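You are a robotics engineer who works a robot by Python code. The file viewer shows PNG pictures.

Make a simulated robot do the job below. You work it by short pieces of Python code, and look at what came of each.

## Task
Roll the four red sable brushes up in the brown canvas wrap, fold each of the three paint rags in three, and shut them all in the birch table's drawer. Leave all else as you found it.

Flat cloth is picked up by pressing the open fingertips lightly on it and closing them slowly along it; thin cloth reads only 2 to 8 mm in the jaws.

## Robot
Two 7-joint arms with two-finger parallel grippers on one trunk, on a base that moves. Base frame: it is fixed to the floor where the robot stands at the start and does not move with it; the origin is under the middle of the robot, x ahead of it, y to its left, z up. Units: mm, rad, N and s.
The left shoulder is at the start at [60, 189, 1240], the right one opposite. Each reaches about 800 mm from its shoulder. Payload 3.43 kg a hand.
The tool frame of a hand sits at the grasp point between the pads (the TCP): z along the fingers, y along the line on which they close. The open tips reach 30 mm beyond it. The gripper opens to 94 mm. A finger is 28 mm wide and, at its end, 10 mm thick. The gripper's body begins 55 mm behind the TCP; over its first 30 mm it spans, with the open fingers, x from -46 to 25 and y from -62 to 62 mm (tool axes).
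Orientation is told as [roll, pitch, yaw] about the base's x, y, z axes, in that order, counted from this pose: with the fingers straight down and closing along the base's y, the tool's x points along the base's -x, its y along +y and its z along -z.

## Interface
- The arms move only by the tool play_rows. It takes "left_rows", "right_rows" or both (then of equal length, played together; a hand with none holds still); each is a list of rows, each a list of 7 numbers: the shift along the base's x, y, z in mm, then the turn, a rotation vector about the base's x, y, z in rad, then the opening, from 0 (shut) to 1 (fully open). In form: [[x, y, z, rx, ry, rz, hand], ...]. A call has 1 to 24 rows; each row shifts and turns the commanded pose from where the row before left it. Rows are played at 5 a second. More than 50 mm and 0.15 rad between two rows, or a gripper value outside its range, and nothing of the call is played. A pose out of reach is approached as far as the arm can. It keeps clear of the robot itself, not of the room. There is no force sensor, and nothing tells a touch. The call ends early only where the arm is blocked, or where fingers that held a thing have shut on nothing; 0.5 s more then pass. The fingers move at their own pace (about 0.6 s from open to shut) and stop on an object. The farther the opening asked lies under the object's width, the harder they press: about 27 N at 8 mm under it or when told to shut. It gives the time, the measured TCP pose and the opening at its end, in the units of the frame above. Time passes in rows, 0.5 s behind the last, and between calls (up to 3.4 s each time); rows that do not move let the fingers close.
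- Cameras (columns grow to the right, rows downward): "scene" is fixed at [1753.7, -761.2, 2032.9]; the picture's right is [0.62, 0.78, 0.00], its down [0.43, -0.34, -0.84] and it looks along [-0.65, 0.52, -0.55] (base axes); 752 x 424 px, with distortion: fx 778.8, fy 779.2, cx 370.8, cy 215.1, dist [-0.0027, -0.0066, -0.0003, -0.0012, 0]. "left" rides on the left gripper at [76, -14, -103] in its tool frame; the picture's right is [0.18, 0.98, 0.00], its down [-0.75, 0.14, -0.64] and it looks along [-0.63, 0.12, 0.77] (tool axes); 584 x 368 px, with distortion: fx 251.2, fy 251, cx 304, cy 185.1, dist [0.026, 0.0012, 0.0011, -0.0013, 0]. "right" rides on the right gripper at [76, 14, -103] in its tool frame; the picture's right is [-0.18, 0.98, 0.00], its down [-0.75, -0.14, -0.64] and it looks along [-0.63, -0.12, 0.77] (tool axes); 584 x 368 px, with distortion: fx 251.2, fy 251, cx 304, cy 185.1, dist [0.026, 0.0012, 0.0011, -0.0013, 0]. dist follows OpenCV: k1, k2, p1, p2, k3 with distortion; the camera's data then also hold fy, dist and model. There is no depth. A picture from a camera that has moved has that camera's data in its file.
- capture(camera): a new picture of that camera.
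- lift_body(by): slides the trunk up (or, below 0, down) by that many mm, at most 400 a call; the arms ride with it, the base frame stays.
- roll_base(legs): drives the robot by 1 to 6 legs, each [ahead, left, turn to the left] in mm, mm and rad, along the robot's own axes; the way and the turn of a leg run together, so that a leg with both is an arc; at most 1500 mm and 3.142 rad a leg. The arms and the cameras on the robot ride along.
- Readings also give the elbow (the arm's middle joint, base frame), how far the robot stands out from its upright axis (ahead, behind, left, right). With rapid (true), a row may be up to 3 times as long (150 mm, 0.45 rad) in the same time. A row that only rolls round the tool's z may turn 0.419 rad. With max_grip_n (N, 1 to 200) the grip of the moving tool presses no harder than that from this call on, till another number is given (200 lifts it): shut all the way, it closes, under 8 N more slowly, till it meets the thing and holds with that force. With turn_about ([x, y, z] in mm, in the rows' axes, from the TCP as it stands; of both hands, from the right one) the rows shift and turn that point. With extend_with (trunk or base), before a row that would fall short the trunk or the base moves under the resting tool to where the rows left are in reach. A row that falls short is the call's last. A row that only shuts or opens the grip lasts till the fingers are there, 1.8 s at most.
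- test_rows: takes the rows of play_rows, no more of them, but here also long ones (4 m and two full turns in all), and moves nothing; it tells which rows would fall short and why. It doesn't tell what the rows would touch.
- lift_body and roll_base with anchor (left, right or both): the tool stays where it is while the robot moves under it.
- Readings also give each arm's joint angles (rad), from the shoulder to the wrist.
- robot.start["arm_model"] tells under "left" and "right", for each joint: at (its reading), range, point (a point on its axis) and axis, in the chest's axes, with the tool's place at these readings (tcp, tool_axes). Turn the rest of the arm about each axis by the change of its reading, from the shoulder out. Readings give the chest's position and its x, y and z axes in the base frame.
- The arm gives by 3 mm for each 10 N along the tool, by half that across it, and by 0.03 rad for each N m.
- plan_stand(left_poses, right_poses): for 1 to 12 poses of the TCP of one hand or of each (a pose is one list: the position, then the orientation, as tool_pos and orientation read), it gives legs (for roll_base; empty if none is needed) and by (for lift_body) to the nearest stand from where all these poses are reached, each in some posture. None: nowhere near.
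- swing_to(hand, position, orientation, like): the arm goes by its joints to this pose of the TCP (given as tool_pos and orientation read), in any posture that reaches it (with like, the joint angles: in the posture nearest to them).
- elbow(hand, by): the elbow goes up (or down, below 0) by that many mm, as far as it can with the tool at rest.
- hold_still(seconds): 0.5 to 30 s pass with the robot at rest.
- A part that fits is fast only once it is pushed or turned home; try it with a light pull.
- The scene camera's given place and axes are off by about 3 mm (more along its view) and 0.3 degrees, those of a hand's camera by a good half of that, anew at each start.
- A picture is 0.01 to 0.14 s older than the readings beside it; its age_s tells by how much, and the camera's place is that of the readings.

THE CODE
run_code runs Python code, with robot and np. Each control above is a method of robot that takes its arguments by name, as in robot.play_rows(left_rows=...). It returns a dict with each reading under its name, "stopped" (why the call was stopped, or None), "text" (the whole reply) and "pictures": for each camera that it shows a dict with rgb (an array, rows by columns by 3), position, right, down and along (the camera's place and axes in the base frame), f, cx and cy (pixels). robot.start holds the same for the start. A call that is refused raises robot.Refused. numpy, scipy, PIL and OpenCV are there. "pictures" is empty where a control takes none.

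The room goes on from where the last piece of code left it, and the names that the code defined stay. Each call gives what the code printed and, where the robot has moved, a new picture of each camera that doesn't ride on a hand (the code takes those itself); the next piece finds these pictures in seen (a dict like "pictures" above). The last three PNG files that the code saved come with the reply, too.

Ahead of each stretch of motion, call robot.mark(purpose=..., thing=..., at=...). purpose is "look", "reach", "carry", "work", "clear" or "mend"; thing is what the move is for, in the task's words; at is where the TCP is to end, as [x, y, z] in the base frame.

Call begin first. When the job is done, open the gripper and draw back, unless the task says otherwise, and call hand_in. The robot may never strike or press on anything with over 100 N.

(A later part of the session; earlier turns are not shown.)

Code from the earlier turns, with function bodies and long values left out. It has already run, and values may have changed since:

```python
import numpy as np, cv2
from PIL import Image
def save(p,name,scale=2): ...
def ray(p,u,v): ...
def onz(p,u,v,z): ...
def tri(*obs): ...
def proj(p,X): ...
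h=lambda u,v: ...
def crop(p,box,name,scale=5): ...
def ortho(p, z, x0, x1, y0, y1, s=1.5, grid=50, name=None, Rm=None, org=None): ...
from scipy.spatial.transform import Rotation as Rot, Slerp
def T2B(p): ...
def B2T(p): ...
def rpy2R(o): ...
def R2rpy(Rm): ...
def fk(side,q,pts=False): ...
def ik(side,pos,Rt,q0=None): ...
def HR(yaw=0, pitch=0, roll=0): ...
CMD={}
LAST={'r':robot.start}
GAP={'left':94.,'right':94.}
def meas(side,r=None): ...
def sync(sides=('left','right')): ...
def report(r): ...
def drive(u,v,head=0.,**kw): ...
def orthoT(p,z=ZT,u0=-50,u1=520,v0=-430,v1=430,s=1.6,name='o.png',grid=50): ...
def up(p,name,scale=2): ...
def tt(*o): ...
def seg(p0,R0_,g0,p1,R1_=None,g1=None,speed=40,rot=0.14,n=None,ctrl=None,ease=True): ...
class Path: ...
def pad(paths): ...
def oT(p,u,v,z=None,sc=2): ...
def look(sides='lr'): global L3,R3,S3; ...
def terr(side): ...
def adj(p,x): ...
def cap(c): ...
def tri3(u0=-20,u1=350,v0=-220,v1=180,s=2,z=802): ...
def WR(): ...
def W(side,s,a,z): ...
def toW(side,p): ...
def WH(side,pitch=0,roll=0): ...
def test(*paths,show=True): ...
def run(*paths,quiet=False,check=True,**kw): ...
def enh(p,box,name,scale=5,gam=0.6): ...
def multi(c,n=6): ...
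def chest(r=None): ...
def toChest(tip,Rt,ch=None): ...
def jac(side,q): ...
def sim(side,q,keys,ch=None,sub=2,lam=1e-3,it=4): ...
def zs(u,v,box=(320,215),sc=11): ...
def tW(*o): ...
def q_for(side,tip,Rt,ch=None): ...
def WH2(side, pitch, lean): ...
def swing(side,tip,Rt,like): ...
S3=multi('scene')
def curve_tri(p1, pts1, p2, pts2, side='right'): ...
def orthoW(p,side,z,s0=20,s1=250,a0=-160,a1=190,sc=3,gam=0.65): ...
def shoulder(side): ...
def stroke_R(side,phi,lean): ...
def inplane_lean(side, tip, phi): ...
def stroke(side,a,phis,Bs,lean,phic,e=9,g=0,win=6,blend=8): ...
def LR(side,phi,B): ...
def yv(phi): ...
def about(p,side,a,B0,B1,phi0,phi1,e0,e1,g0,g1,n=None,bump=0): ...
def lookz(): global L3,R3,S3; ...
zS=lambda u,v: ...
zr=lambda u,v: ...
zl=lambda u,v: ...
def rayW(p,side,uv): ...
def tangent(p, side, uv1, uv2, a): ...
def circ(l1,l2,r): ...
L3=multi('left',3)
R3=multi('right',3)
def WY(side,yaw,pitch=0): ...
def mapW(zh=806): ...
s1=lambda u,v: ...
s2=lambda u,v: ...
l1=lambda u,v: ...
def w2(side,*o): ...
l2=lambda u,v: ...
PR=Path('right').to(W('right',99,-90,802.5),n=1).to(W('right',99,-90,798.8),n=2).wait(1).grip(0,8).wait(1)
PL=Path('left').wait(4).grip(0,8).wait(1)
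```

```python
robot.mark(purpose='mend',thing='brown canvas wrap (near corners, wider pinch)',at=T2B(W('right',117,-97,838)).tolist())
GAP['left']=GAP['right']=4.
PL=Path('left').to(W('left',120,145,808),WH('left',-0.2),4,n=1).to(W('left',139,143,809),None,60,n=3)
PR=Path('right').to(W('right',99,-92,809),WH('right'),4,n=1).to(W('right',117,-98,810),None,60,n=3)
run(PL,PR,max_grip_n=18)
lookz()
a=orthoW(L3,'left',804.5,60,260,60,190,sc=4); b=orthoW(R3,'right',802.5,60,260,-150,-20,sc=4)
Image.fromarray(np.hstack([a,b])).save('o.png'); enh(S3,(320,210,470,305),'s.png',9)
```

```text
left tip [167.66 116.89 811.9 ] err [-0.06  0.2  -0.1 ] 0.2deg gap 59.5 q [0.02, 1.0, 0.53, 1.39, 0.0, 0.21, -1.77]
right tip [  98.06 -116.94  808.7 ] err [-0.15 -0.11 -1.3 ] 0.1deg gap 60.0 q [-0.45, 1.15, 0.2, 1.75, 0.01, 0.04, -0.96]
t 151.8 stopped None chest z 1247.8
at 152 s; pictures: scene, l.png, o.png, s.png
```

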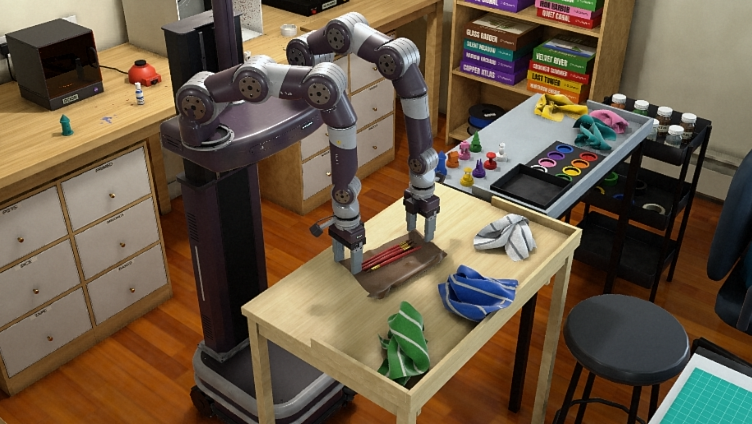

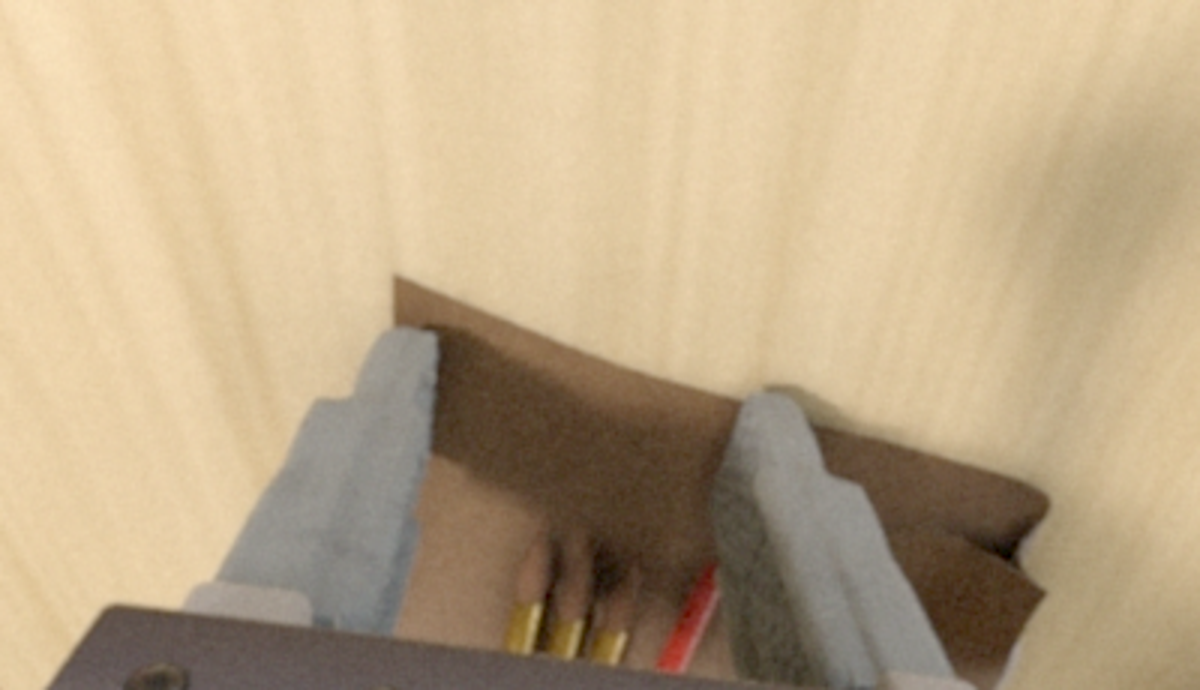

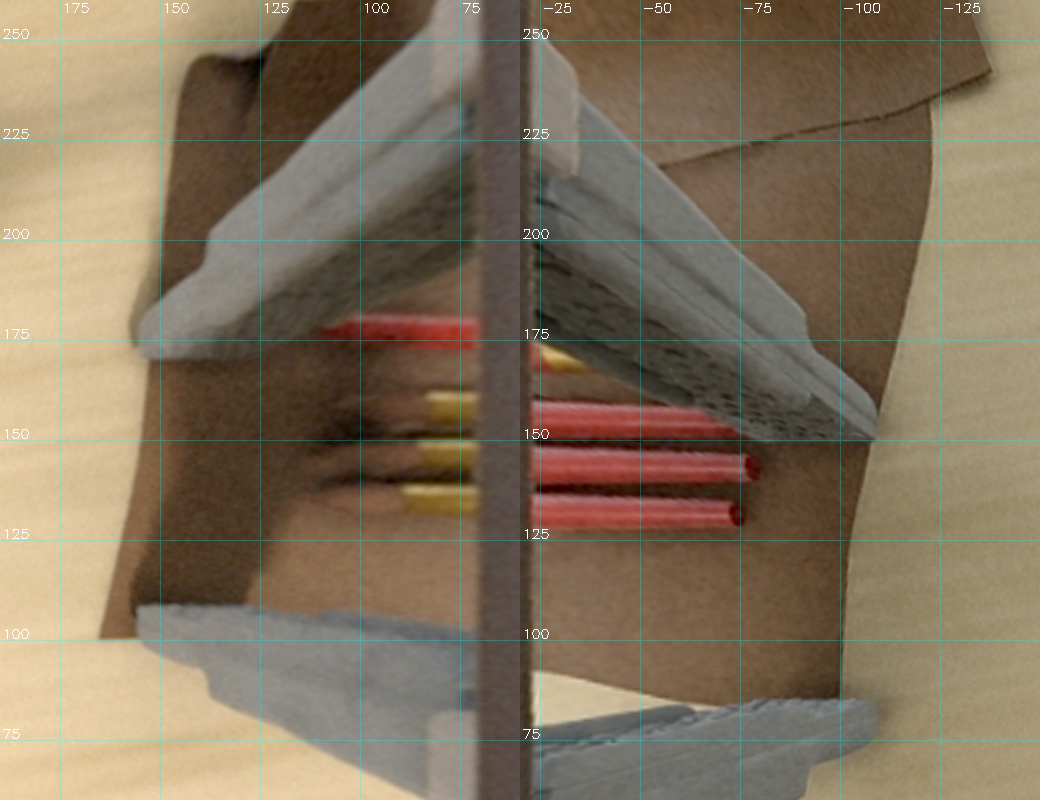

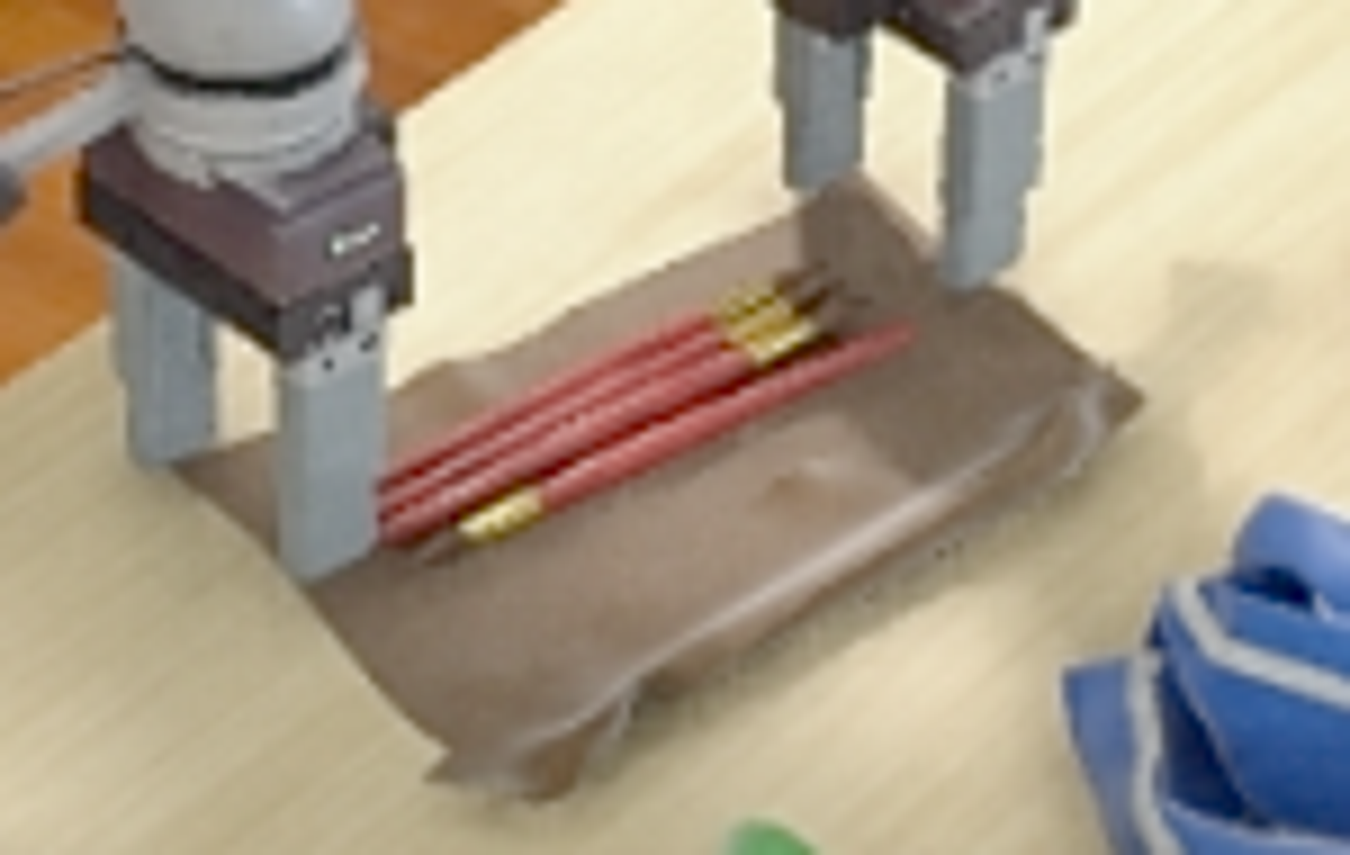

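```python
def resync():
    for s in ('left','right'):
        p,Rt=meas(s); CMD[s]=(np.array([CMD[s][0][0],CMD[s][0][1],p[2]-1.0]),CMD[s][1])
resync()
robot.mark(purpose='reach',thing='brown canvas wrap (near corners)',at=T2B(W('right',117,-99,831)).tolist())
PL=Path('left').to(W('left',137.5,143,803),WH('left',0),60,n=2).to(W('left',137.5,143,798.9),n=2).wait(1)
PR=Path('right').to(W('right',117,-99.5,805),WY('right',-7),60,n=2).to(W('right',117,-99.5,800.5),n=2).wait(1)
r=run(PL,PR,max_grip_n=18)
ok=all(meas(s)[0][2]-CMD[s][0][2]<3.5 for s in ('left','right'))
if ok:
    run(Path('left').to(None,None,42,n=6,ease=False),Path('right').to(None,None,42,n=6,ease=False),max_grip_n=18)
lookz()
```

```text
left tip [166.56 117.03 803.9 ] err [0.32 0.08 2.  ] 0.4deg gap 59.5 q [0.02, 1.03, 0.53, 1.37, 0.0, 0.2, -1.77]
right tip [  98.07 -117.66  802.1 ] err [0.12 0.64 1.6 ] 0.3deg gap 60.0 q [-0.45, 1.17, 0.21, 1.73, 0.06, 0.03, -0.89]
t 153.0 stopped None chest z 1247.9
left tip [167.04 116.98 803.9 ] err [0.8  0.03 2.  ] 0.3deg gap 42.0 q [0.02, 1.03, 0.53, 1.37, -0.0, 0.21, -1.77]
right tip [  97.32 -118.3   802.5 ] err [-0.63  0.01  2.  ] 0.3deg gap 41.3 q [-0.44, 1.17, 0.21, 1.73, 0.06, 0.04, -0.89]
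t 155.6 stopped None chest z 1247.8
at 156 s; pictures: scene, s.png, r.png, l.png
```

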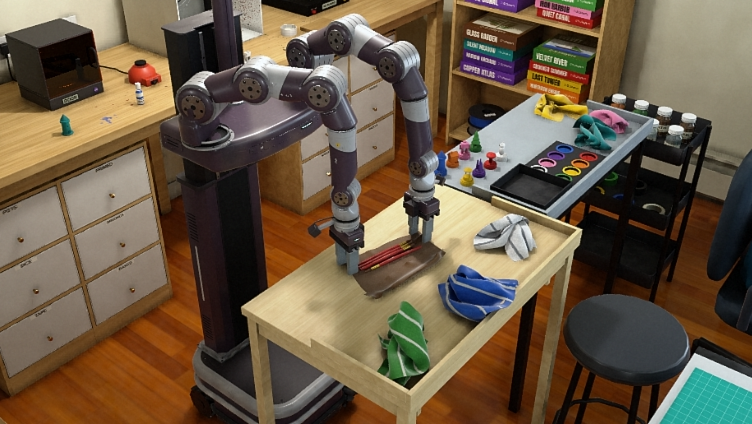

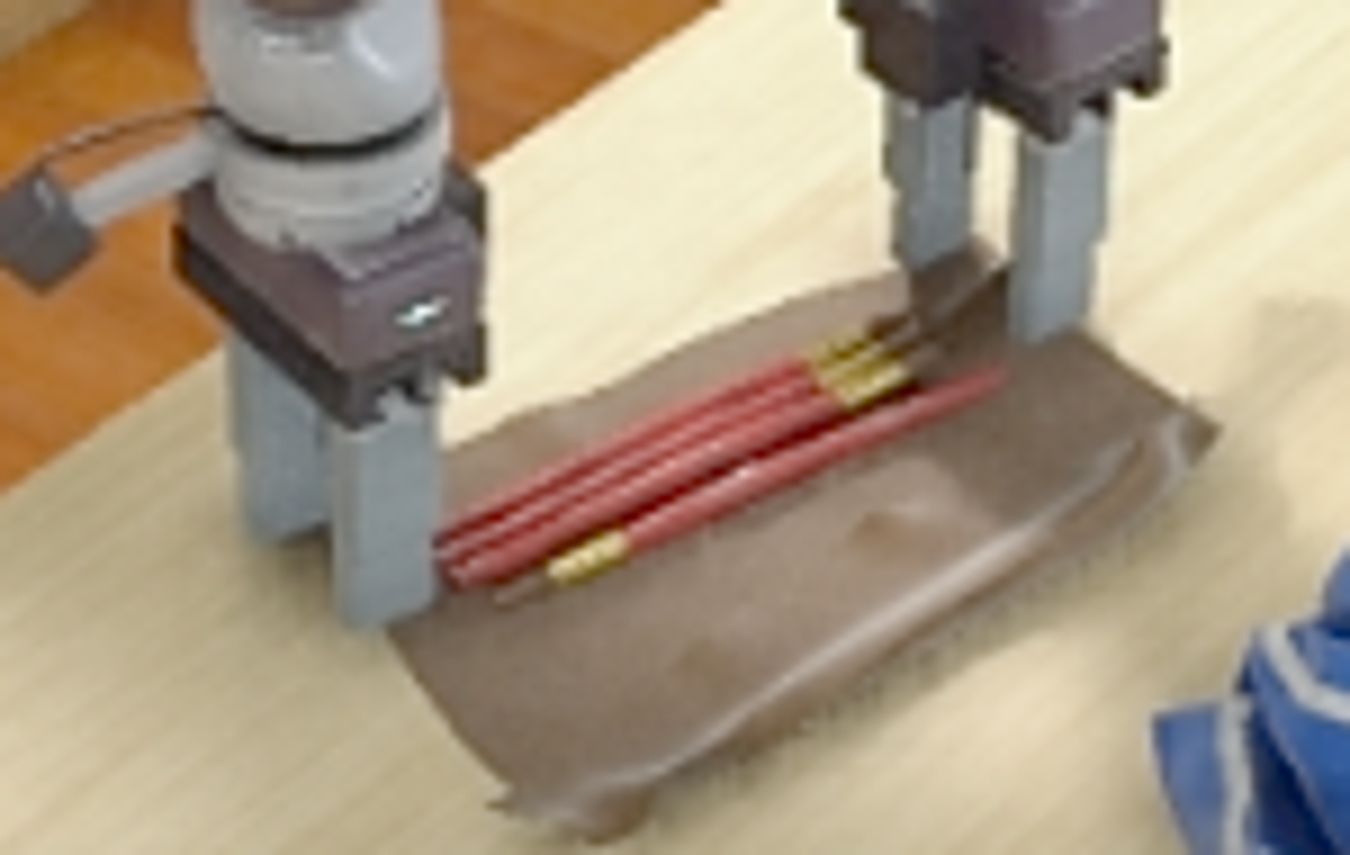

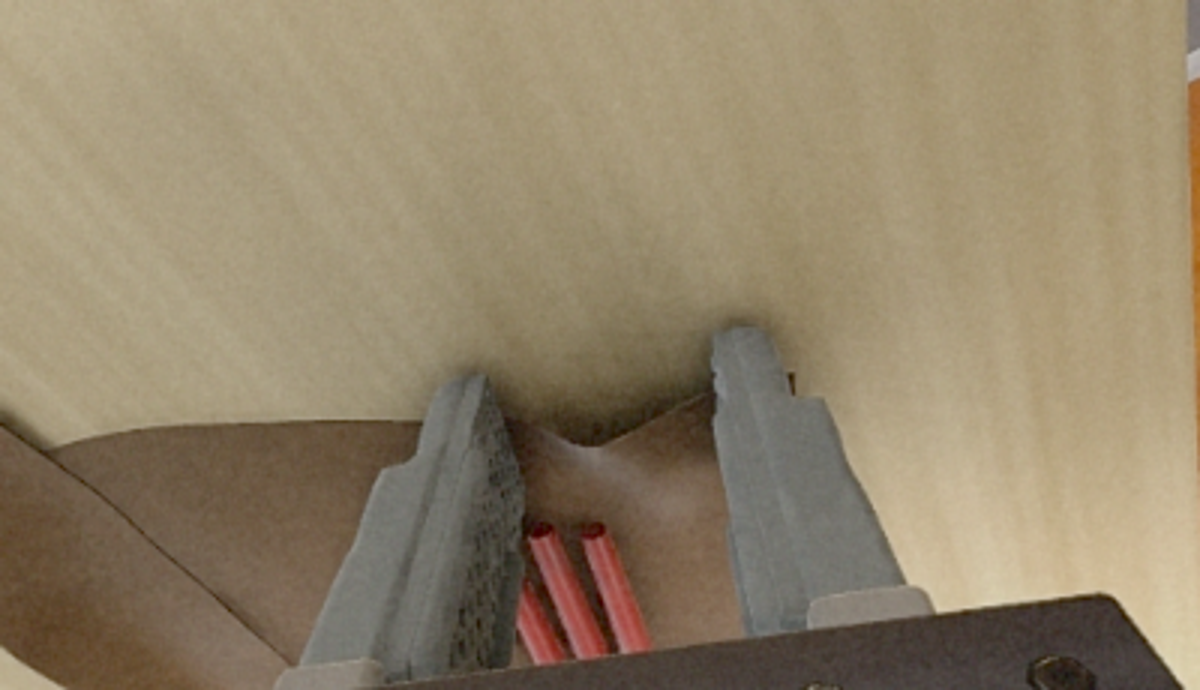

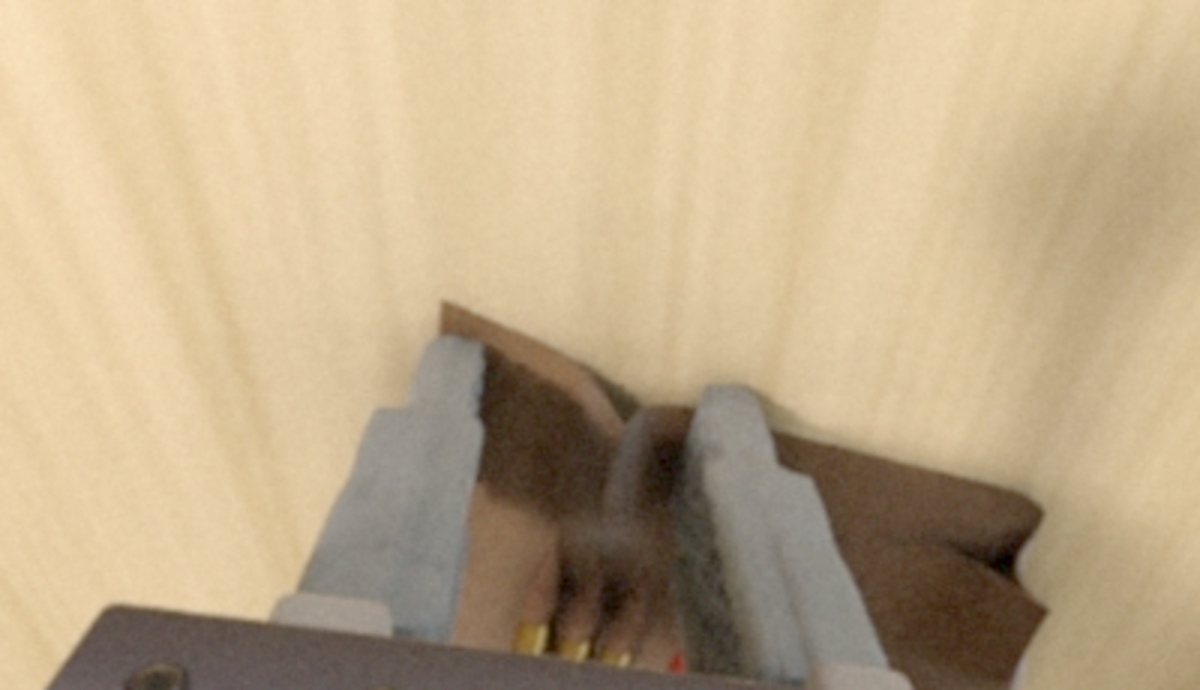

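```python
dR=WR()@Rot.from_euler('z',-7,degrees=True).as_matrix()@np.array([1.,0,0]); dL=WR()@np.array([1.,0,0])
PL=Path('left').by([0,0,2.4],WH('left',-5),n=1); PL.by(-19*dL+[0,0,-1.9],None,0,n=8,ease=False).wait(1)
PR=Path('right').by([0,0,2.4],WY('right',-7,-5),n=1); PR.by(-19*dR+[0,0,-1.9],None,0,n=8,ease=False).wait(1)
run(PL,PR,max_grip_n=18)
lookz()
```

```text
left tip [147.91 119.93 804.52] err [ 0.38 -0.32  2.12] 0.2deg gap 0.0 q [0.04, 0.87, 0.81, 1.32, 0.35, 0.06, -2.14]
right tip [  80.07 -112.91  803.23] err [ 0.29 -0.16  2.23] 0.4deg gap 1.9 q [-0.53, 0.82, 0.88, 1.37, 1.67, -0.07, -2.42]
t 159.3 stopped None chest z 1250.5
at 159 s; pictures: scene, s.png, r.png, l.png
```

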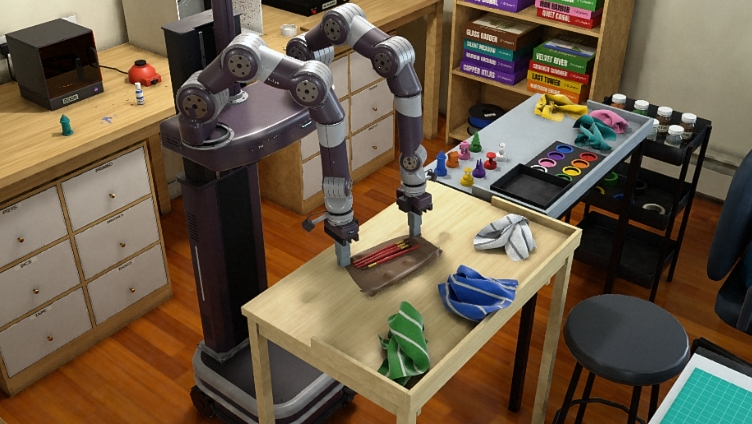

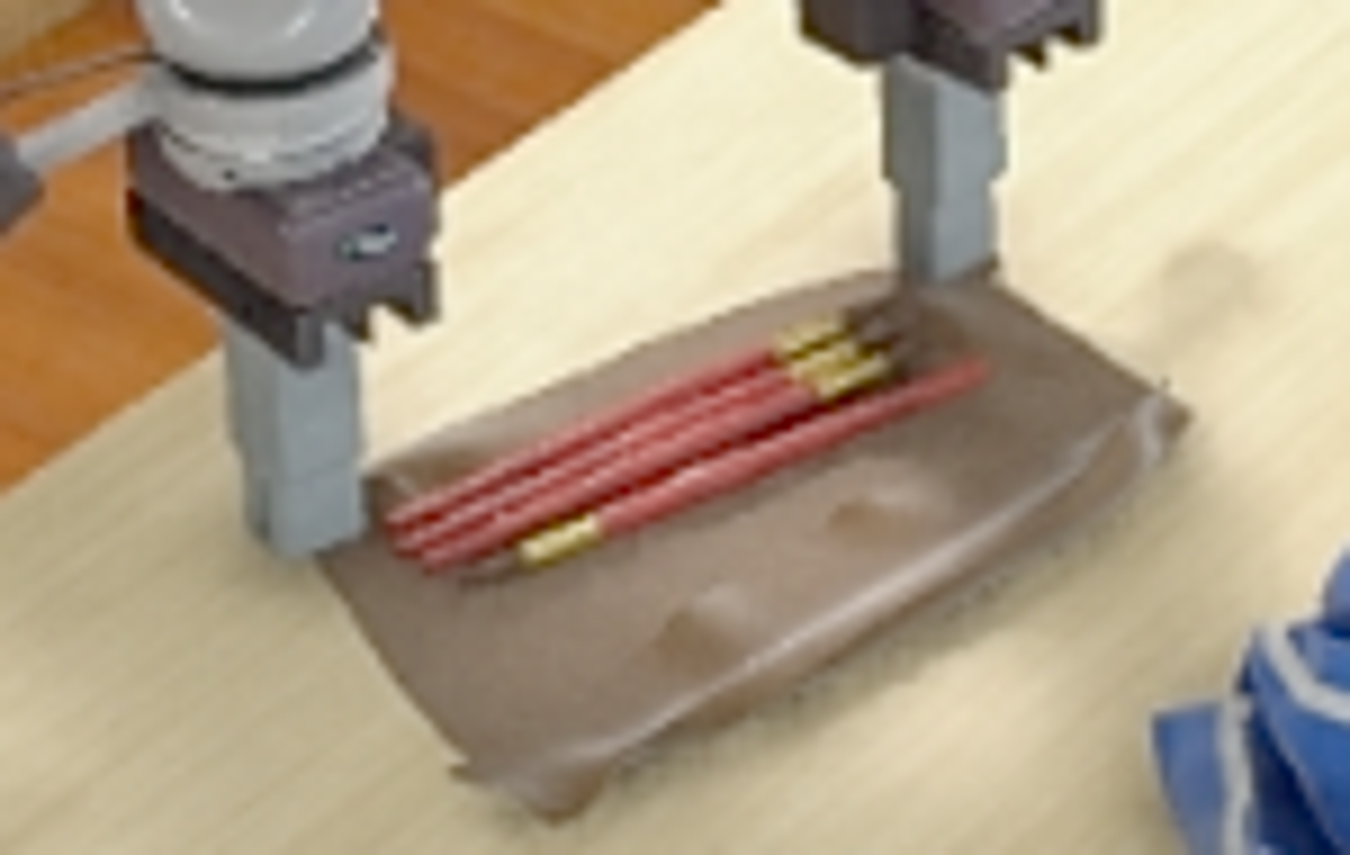

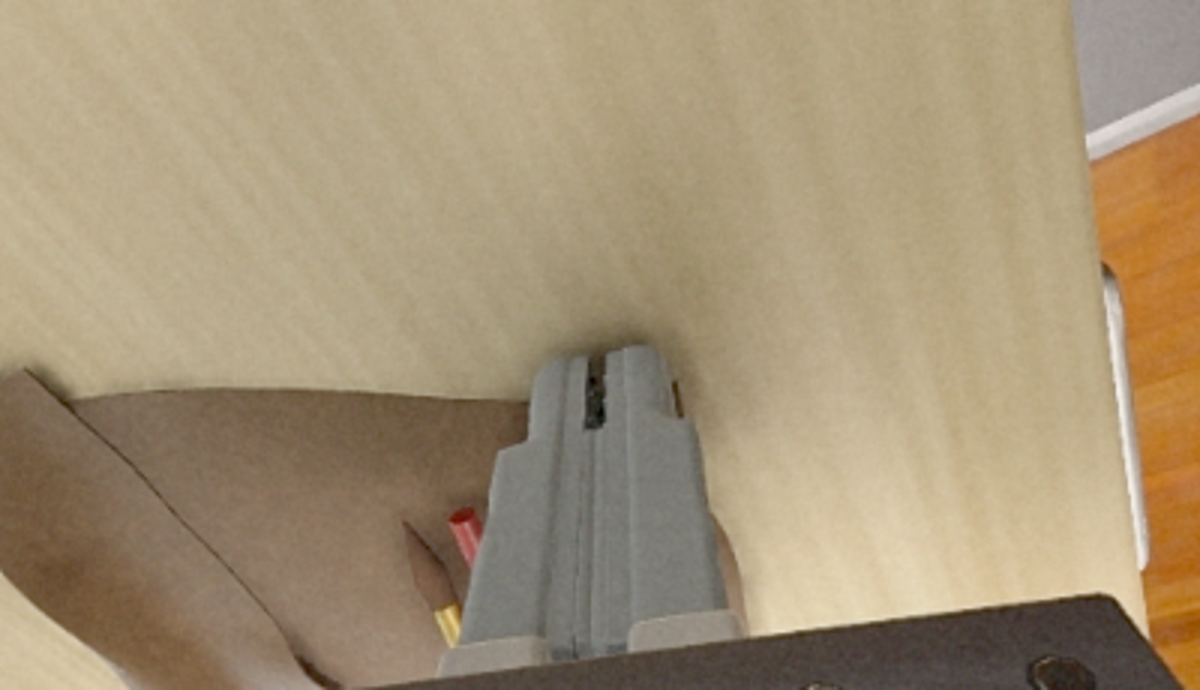

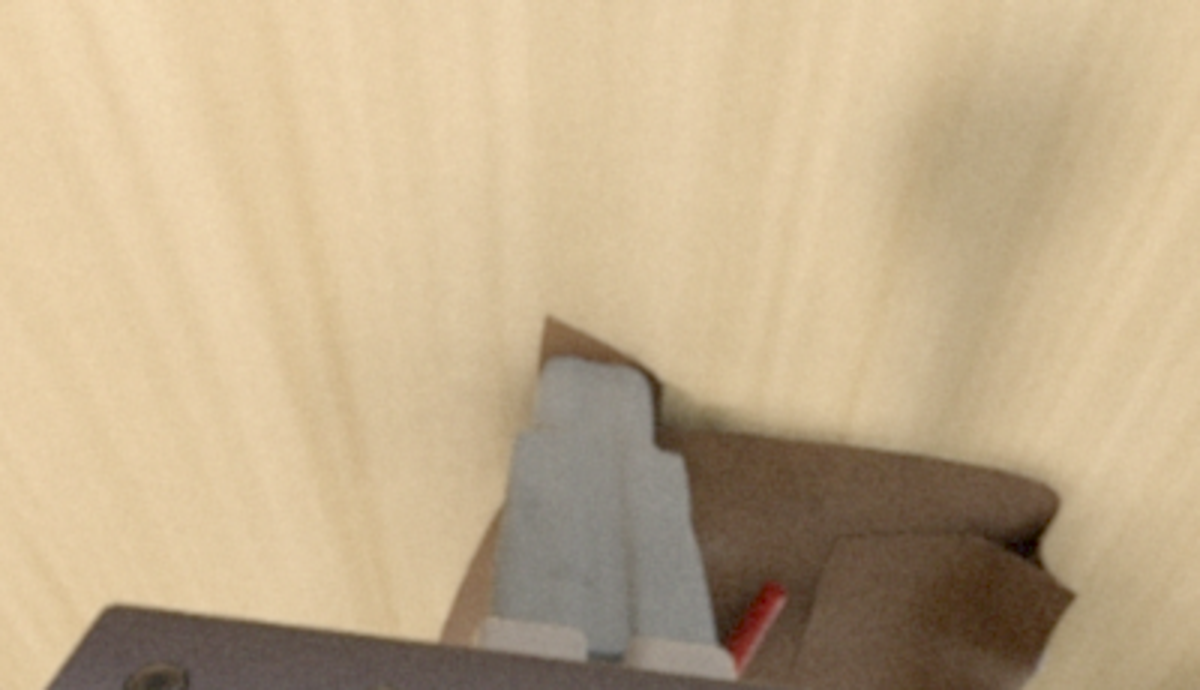

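```python
Sm=multi('scene',6); enh(Sm,(395,222,440,254),'s.png',22)
a=orthoW(L3,'left',804.5,60,260,60,190,sc=4); b=orthoW(R3,'right',802.5,60,260,-150,-20,sc=4); c=orthoW(Sm,'right',804,60,260,-150,190,sc=4)
Image.fromarray(np.vstack([np.hstack([a,b,np.zeros((a.shape[0],c.shape[1]-2*a.shape[1],3),np.uint8)]),c])).save('o.png')
print(LAST['r']['text'])
```

```text
time: 159.3
left_tool_pos: [422.1, 454.8, 834.4]
left_orientation: [0.089, -0.002, -1.531]
left_finger_gap: 0.0
left_joint angles: [0.045, 0.866, 0.812, 1.321, 0.347, 0.059, -2.138]
left_elbow: [332.0, 435.1, 1301.9]
right_tool_pos: [405.6, 213.1, 833.1]
right_orientation: [-0.094, 0.0, 1.492]
right_finger_gap: 1.9
right_joint angles: [-0.529, 0.819, 0.876, 1.374, 1.674, -0.07, -2.423]
right_elbow: [345.1, 176.9, 1305.1]
left joints allow a turn about the tool's z of: [1.047, -6.283]
right joints allow a turn about the tool's z of: [6.283, -1.745]
trunk travel left (down, up): [-823.0, 167.0]
robot x, y, heading: [49.9, 168.2, 0.216]
stands out: [470.0, 250.0, 310.0, 280.0]
chest position: [49.5, 167.4, 1250.5]
chest axes: [[0.9769, 0.2136, -0.0017], [-0.2136, 0.9769, -0.0005], [0.0015, 0.0009, 1.0]]
at 159 s; pictures: s.png, o.png
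```

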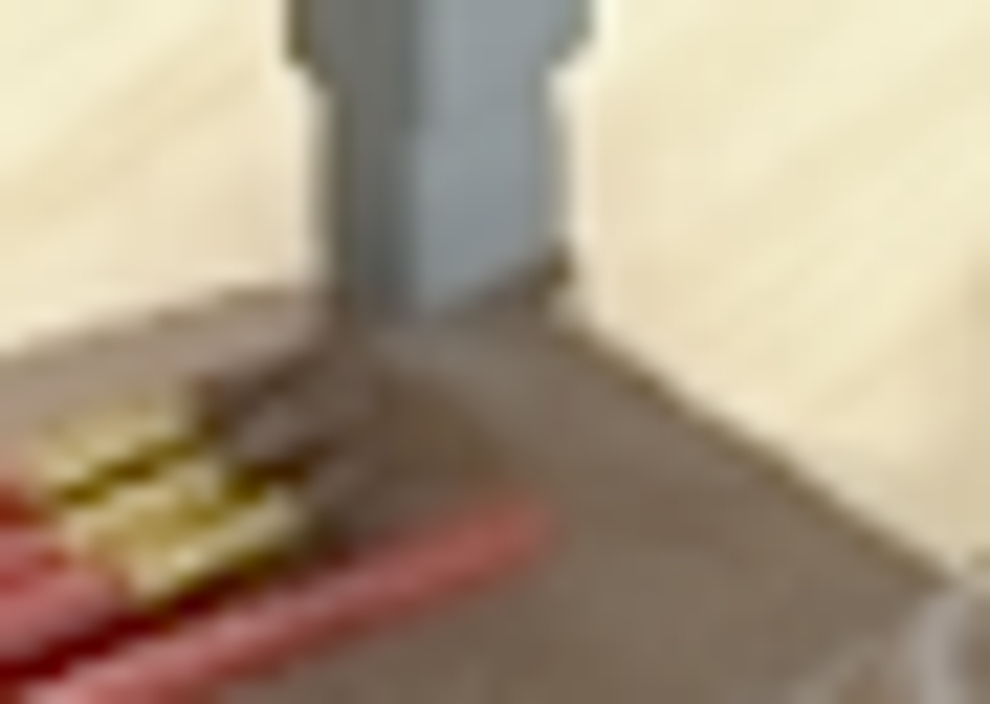

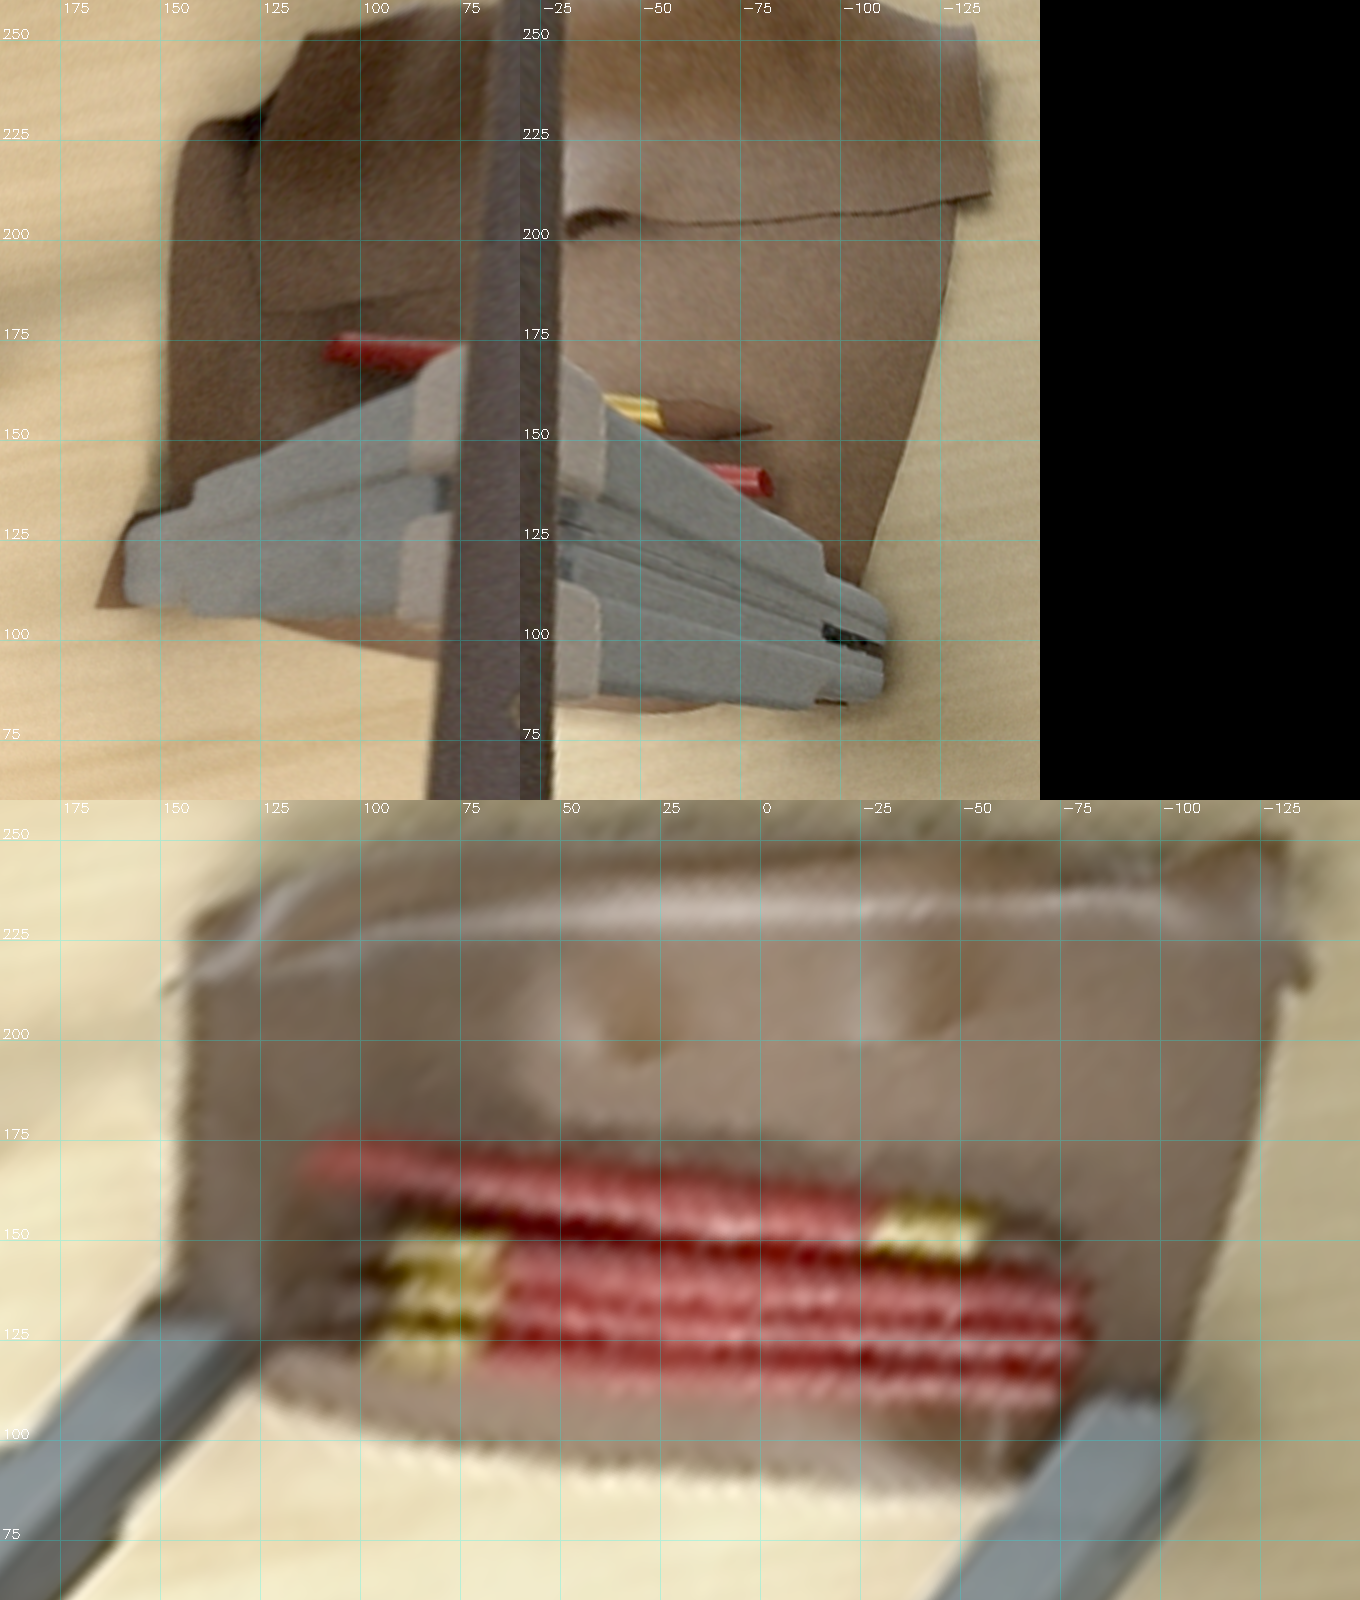

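```python
robot.mark(purpose='mend',thing='brown canvas wrap (near left corner)',at=T2B(W('left',132,144,848)).tolist())
PL=Path('left').to(W('left',121,143,812),None,0,n=2).to(W('left',133,144,818),WH('left',0),40,n=3)
print(np.round(sim('left',LAST['r']['left_joint angles'],PL.k),2))
run(PL,max_grip_n=18)
lookz(); Sm=multi('scene',6); enh(Sm,(395,222,440,254),'s.png',22); Lm=multi('left',4); enh(Lm,(240,70,400,190),'l.png',8)
a=orthoW(Lm,'left',805,80,200,80,190,sc=6); Image.fromarray(a).save('r.png')
```

```text
[[ 0.05  0.88  0.78  1.34  0.33  0.06 -2.12  0.  ]
 [ 0.05  0.87  0.75  1.37  0.31  0.07 -2.11  0.  ]
 [ 0.04  0.96  0.56  1.48  0.17  0.08 -1.95  0.  ]
 [ 0.04  1.    0.48  1.49  0.05  0.14 -1.83  0.  ]
 [ 0.03  1.02  0.45  1.47  0.01  0.2  -1.78  0.  ]]
left tip [161.48 118.85 821.7 ] err [-0.5   0.13  0.7 ] 0.2deg gap 39.6 q [0.03, 1.0, 0.49, 1.46, -0.02, 0.19, -1.75]
right tip [  79.71 -113.13  803.23] err [-0.06 -0.38  2.23] 0.4deg gap 1.9 q [-0.53, 0.81, 0.88, 1.37, 1.67, -0.07, -2.42]
t 160.5 stopped None chest z 1250.5
at 161 s; pictures: scene, s.png, l.png, r.png
```

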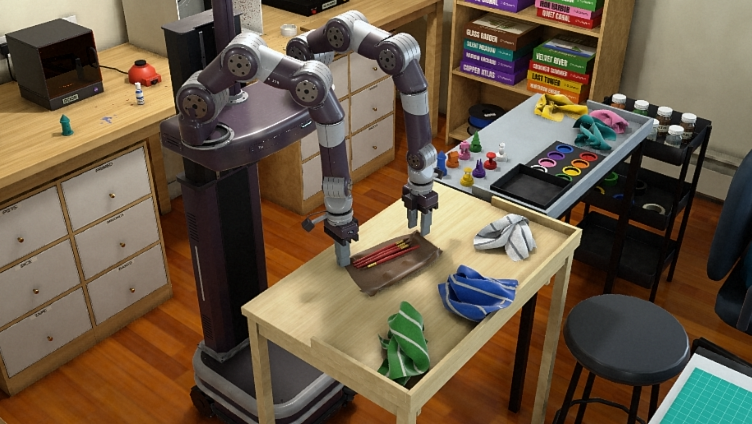

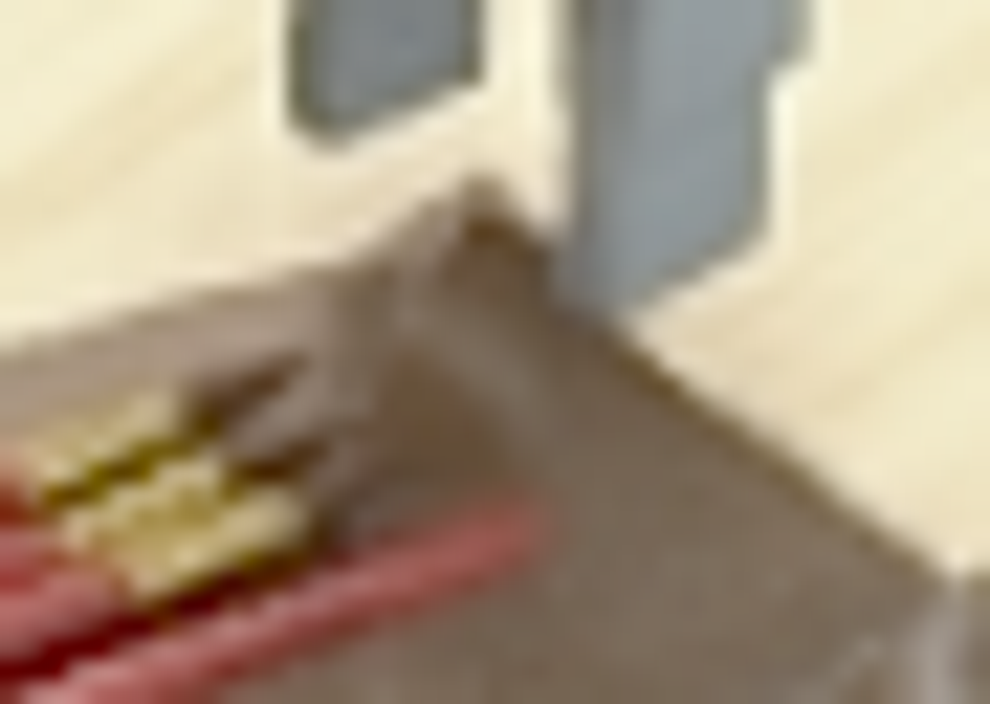

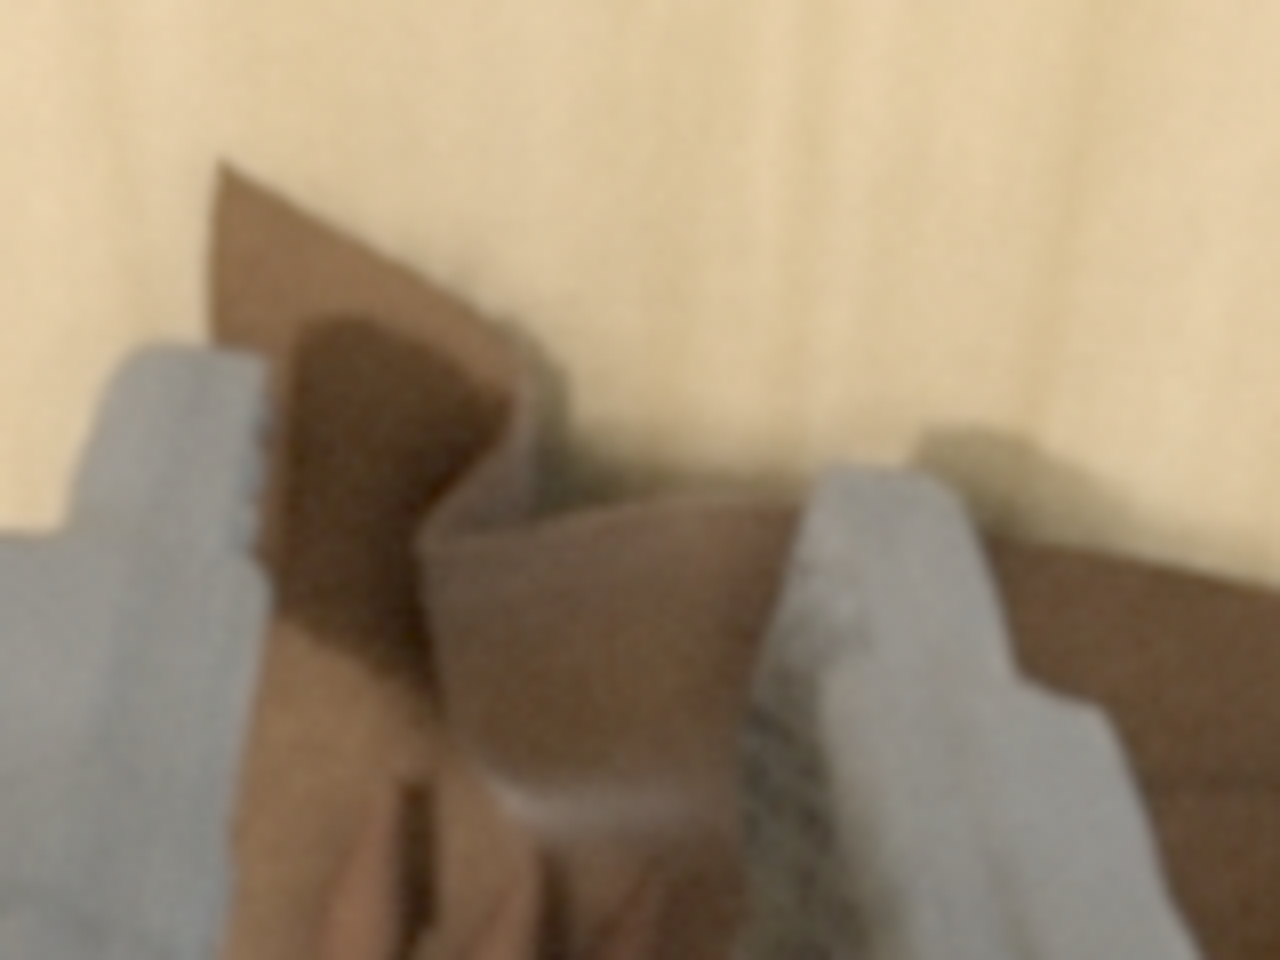

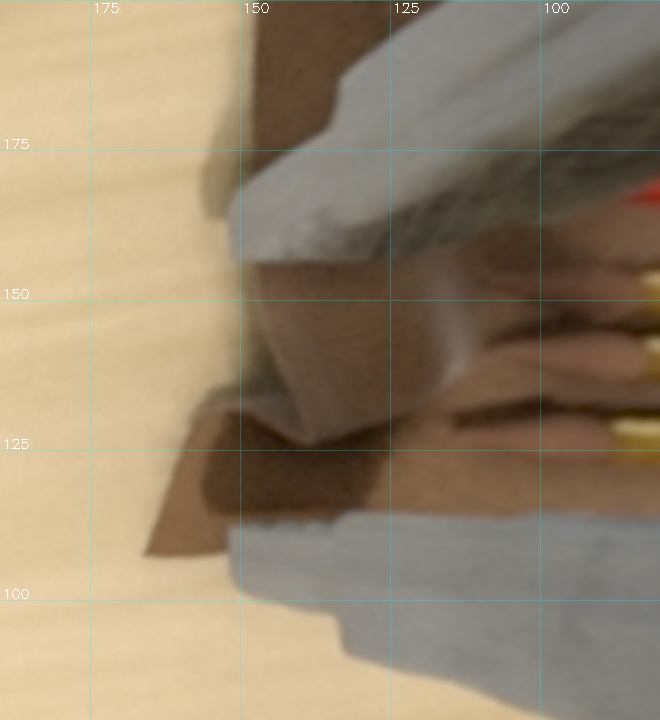

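```python
s3=lambda u,v: zs(u,v,(395,222),22); l3=lambda u,v: zs(u,v,(240,70),8)
print('apex outer',w2('left',(Sm,*s3(485,180)),(Lm,*l3(420,545))))
print('apex inner',w2('left',(Sm,*s3(400,280)),(Lm,*l3(470,770))))
for nme,px in [('corner',(222,160)),('valley',(525,350))]:
    print(nme,toW('left',B2T(onz(Lm,*l3(*px),804.5))))
```

```text
apex outer (array([124.32, 143.31, 816.48]), [1.8, 1.8])
apex inner (array([131.63, 121.87, 814.45]), [2.1, 2.1])
corner [107.3  164.95 801.5 ]
valley [131.93 154.75 801.5 ]
at 161 s; pictures: none, as the robot has not moved
```

```python
robot.mark(purpose='mend',thing='brown canvas wrap (near left corner)',at=T2B(W('left',116,146,833)).tolist())
G=44
f=lambda so,h: W('left',so-10-G/2,146,800+h)
PL=Path('left').to(f(160,26),None,G,n=1).to(f(117,13),None,G,n=4,ctrl=[f(130,30),f(114,28)]).to(f(136,12),n=4,ease=False).to(f(145,8),n=2,ease=False).to(f(149,3),n=2,ease=False)
print(np.round(sim('left',LAST['r']['left_joint angles'],PL.k),2)[[0,4,8,-1]])
run(PL,max_grip_n=18)
lookz(); Sm=multi('scene',6); enh(Sm,(395,222,440,254),'s.png',22); Lm=multi('left',4); enh(Lm,(240,70,400,190),'l.png',8)
```

```text
[[ 0.04  0.97  0.49  1.48  0.01  0.19 -1.79  0.  ]
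 [ 0.07  0.94  0.57  1.58  0.02  0.05 -1.83  0.  ]
 [ 0.05  0.97  0.54  1.52  0.01  0.11 -1.81  0.  ]
 [ 0.05  1.03  0.51  1.46  0.01  0.14 -1.8   0.  ]]
left tip [145.96 123.99 807.1 ] err [-0.61  0.52  1.1 ] 0.2deg gap 43.4 q [0.04, 1.01, 0.52, 1.47, -0.02, 0.14, -1.76]
right tip [  79.71 -113.13  803.33] err [-0.06 -0.38  2.33] 0.4deg gap 1.9 q [-0.53, 0.81, 0.88, 1.37, 1.67, -0.07, -2.42]
t 163.6 stopped None chest z 1250.5
at 164 s; pictures: scene, r.png, s.png, l.png
```

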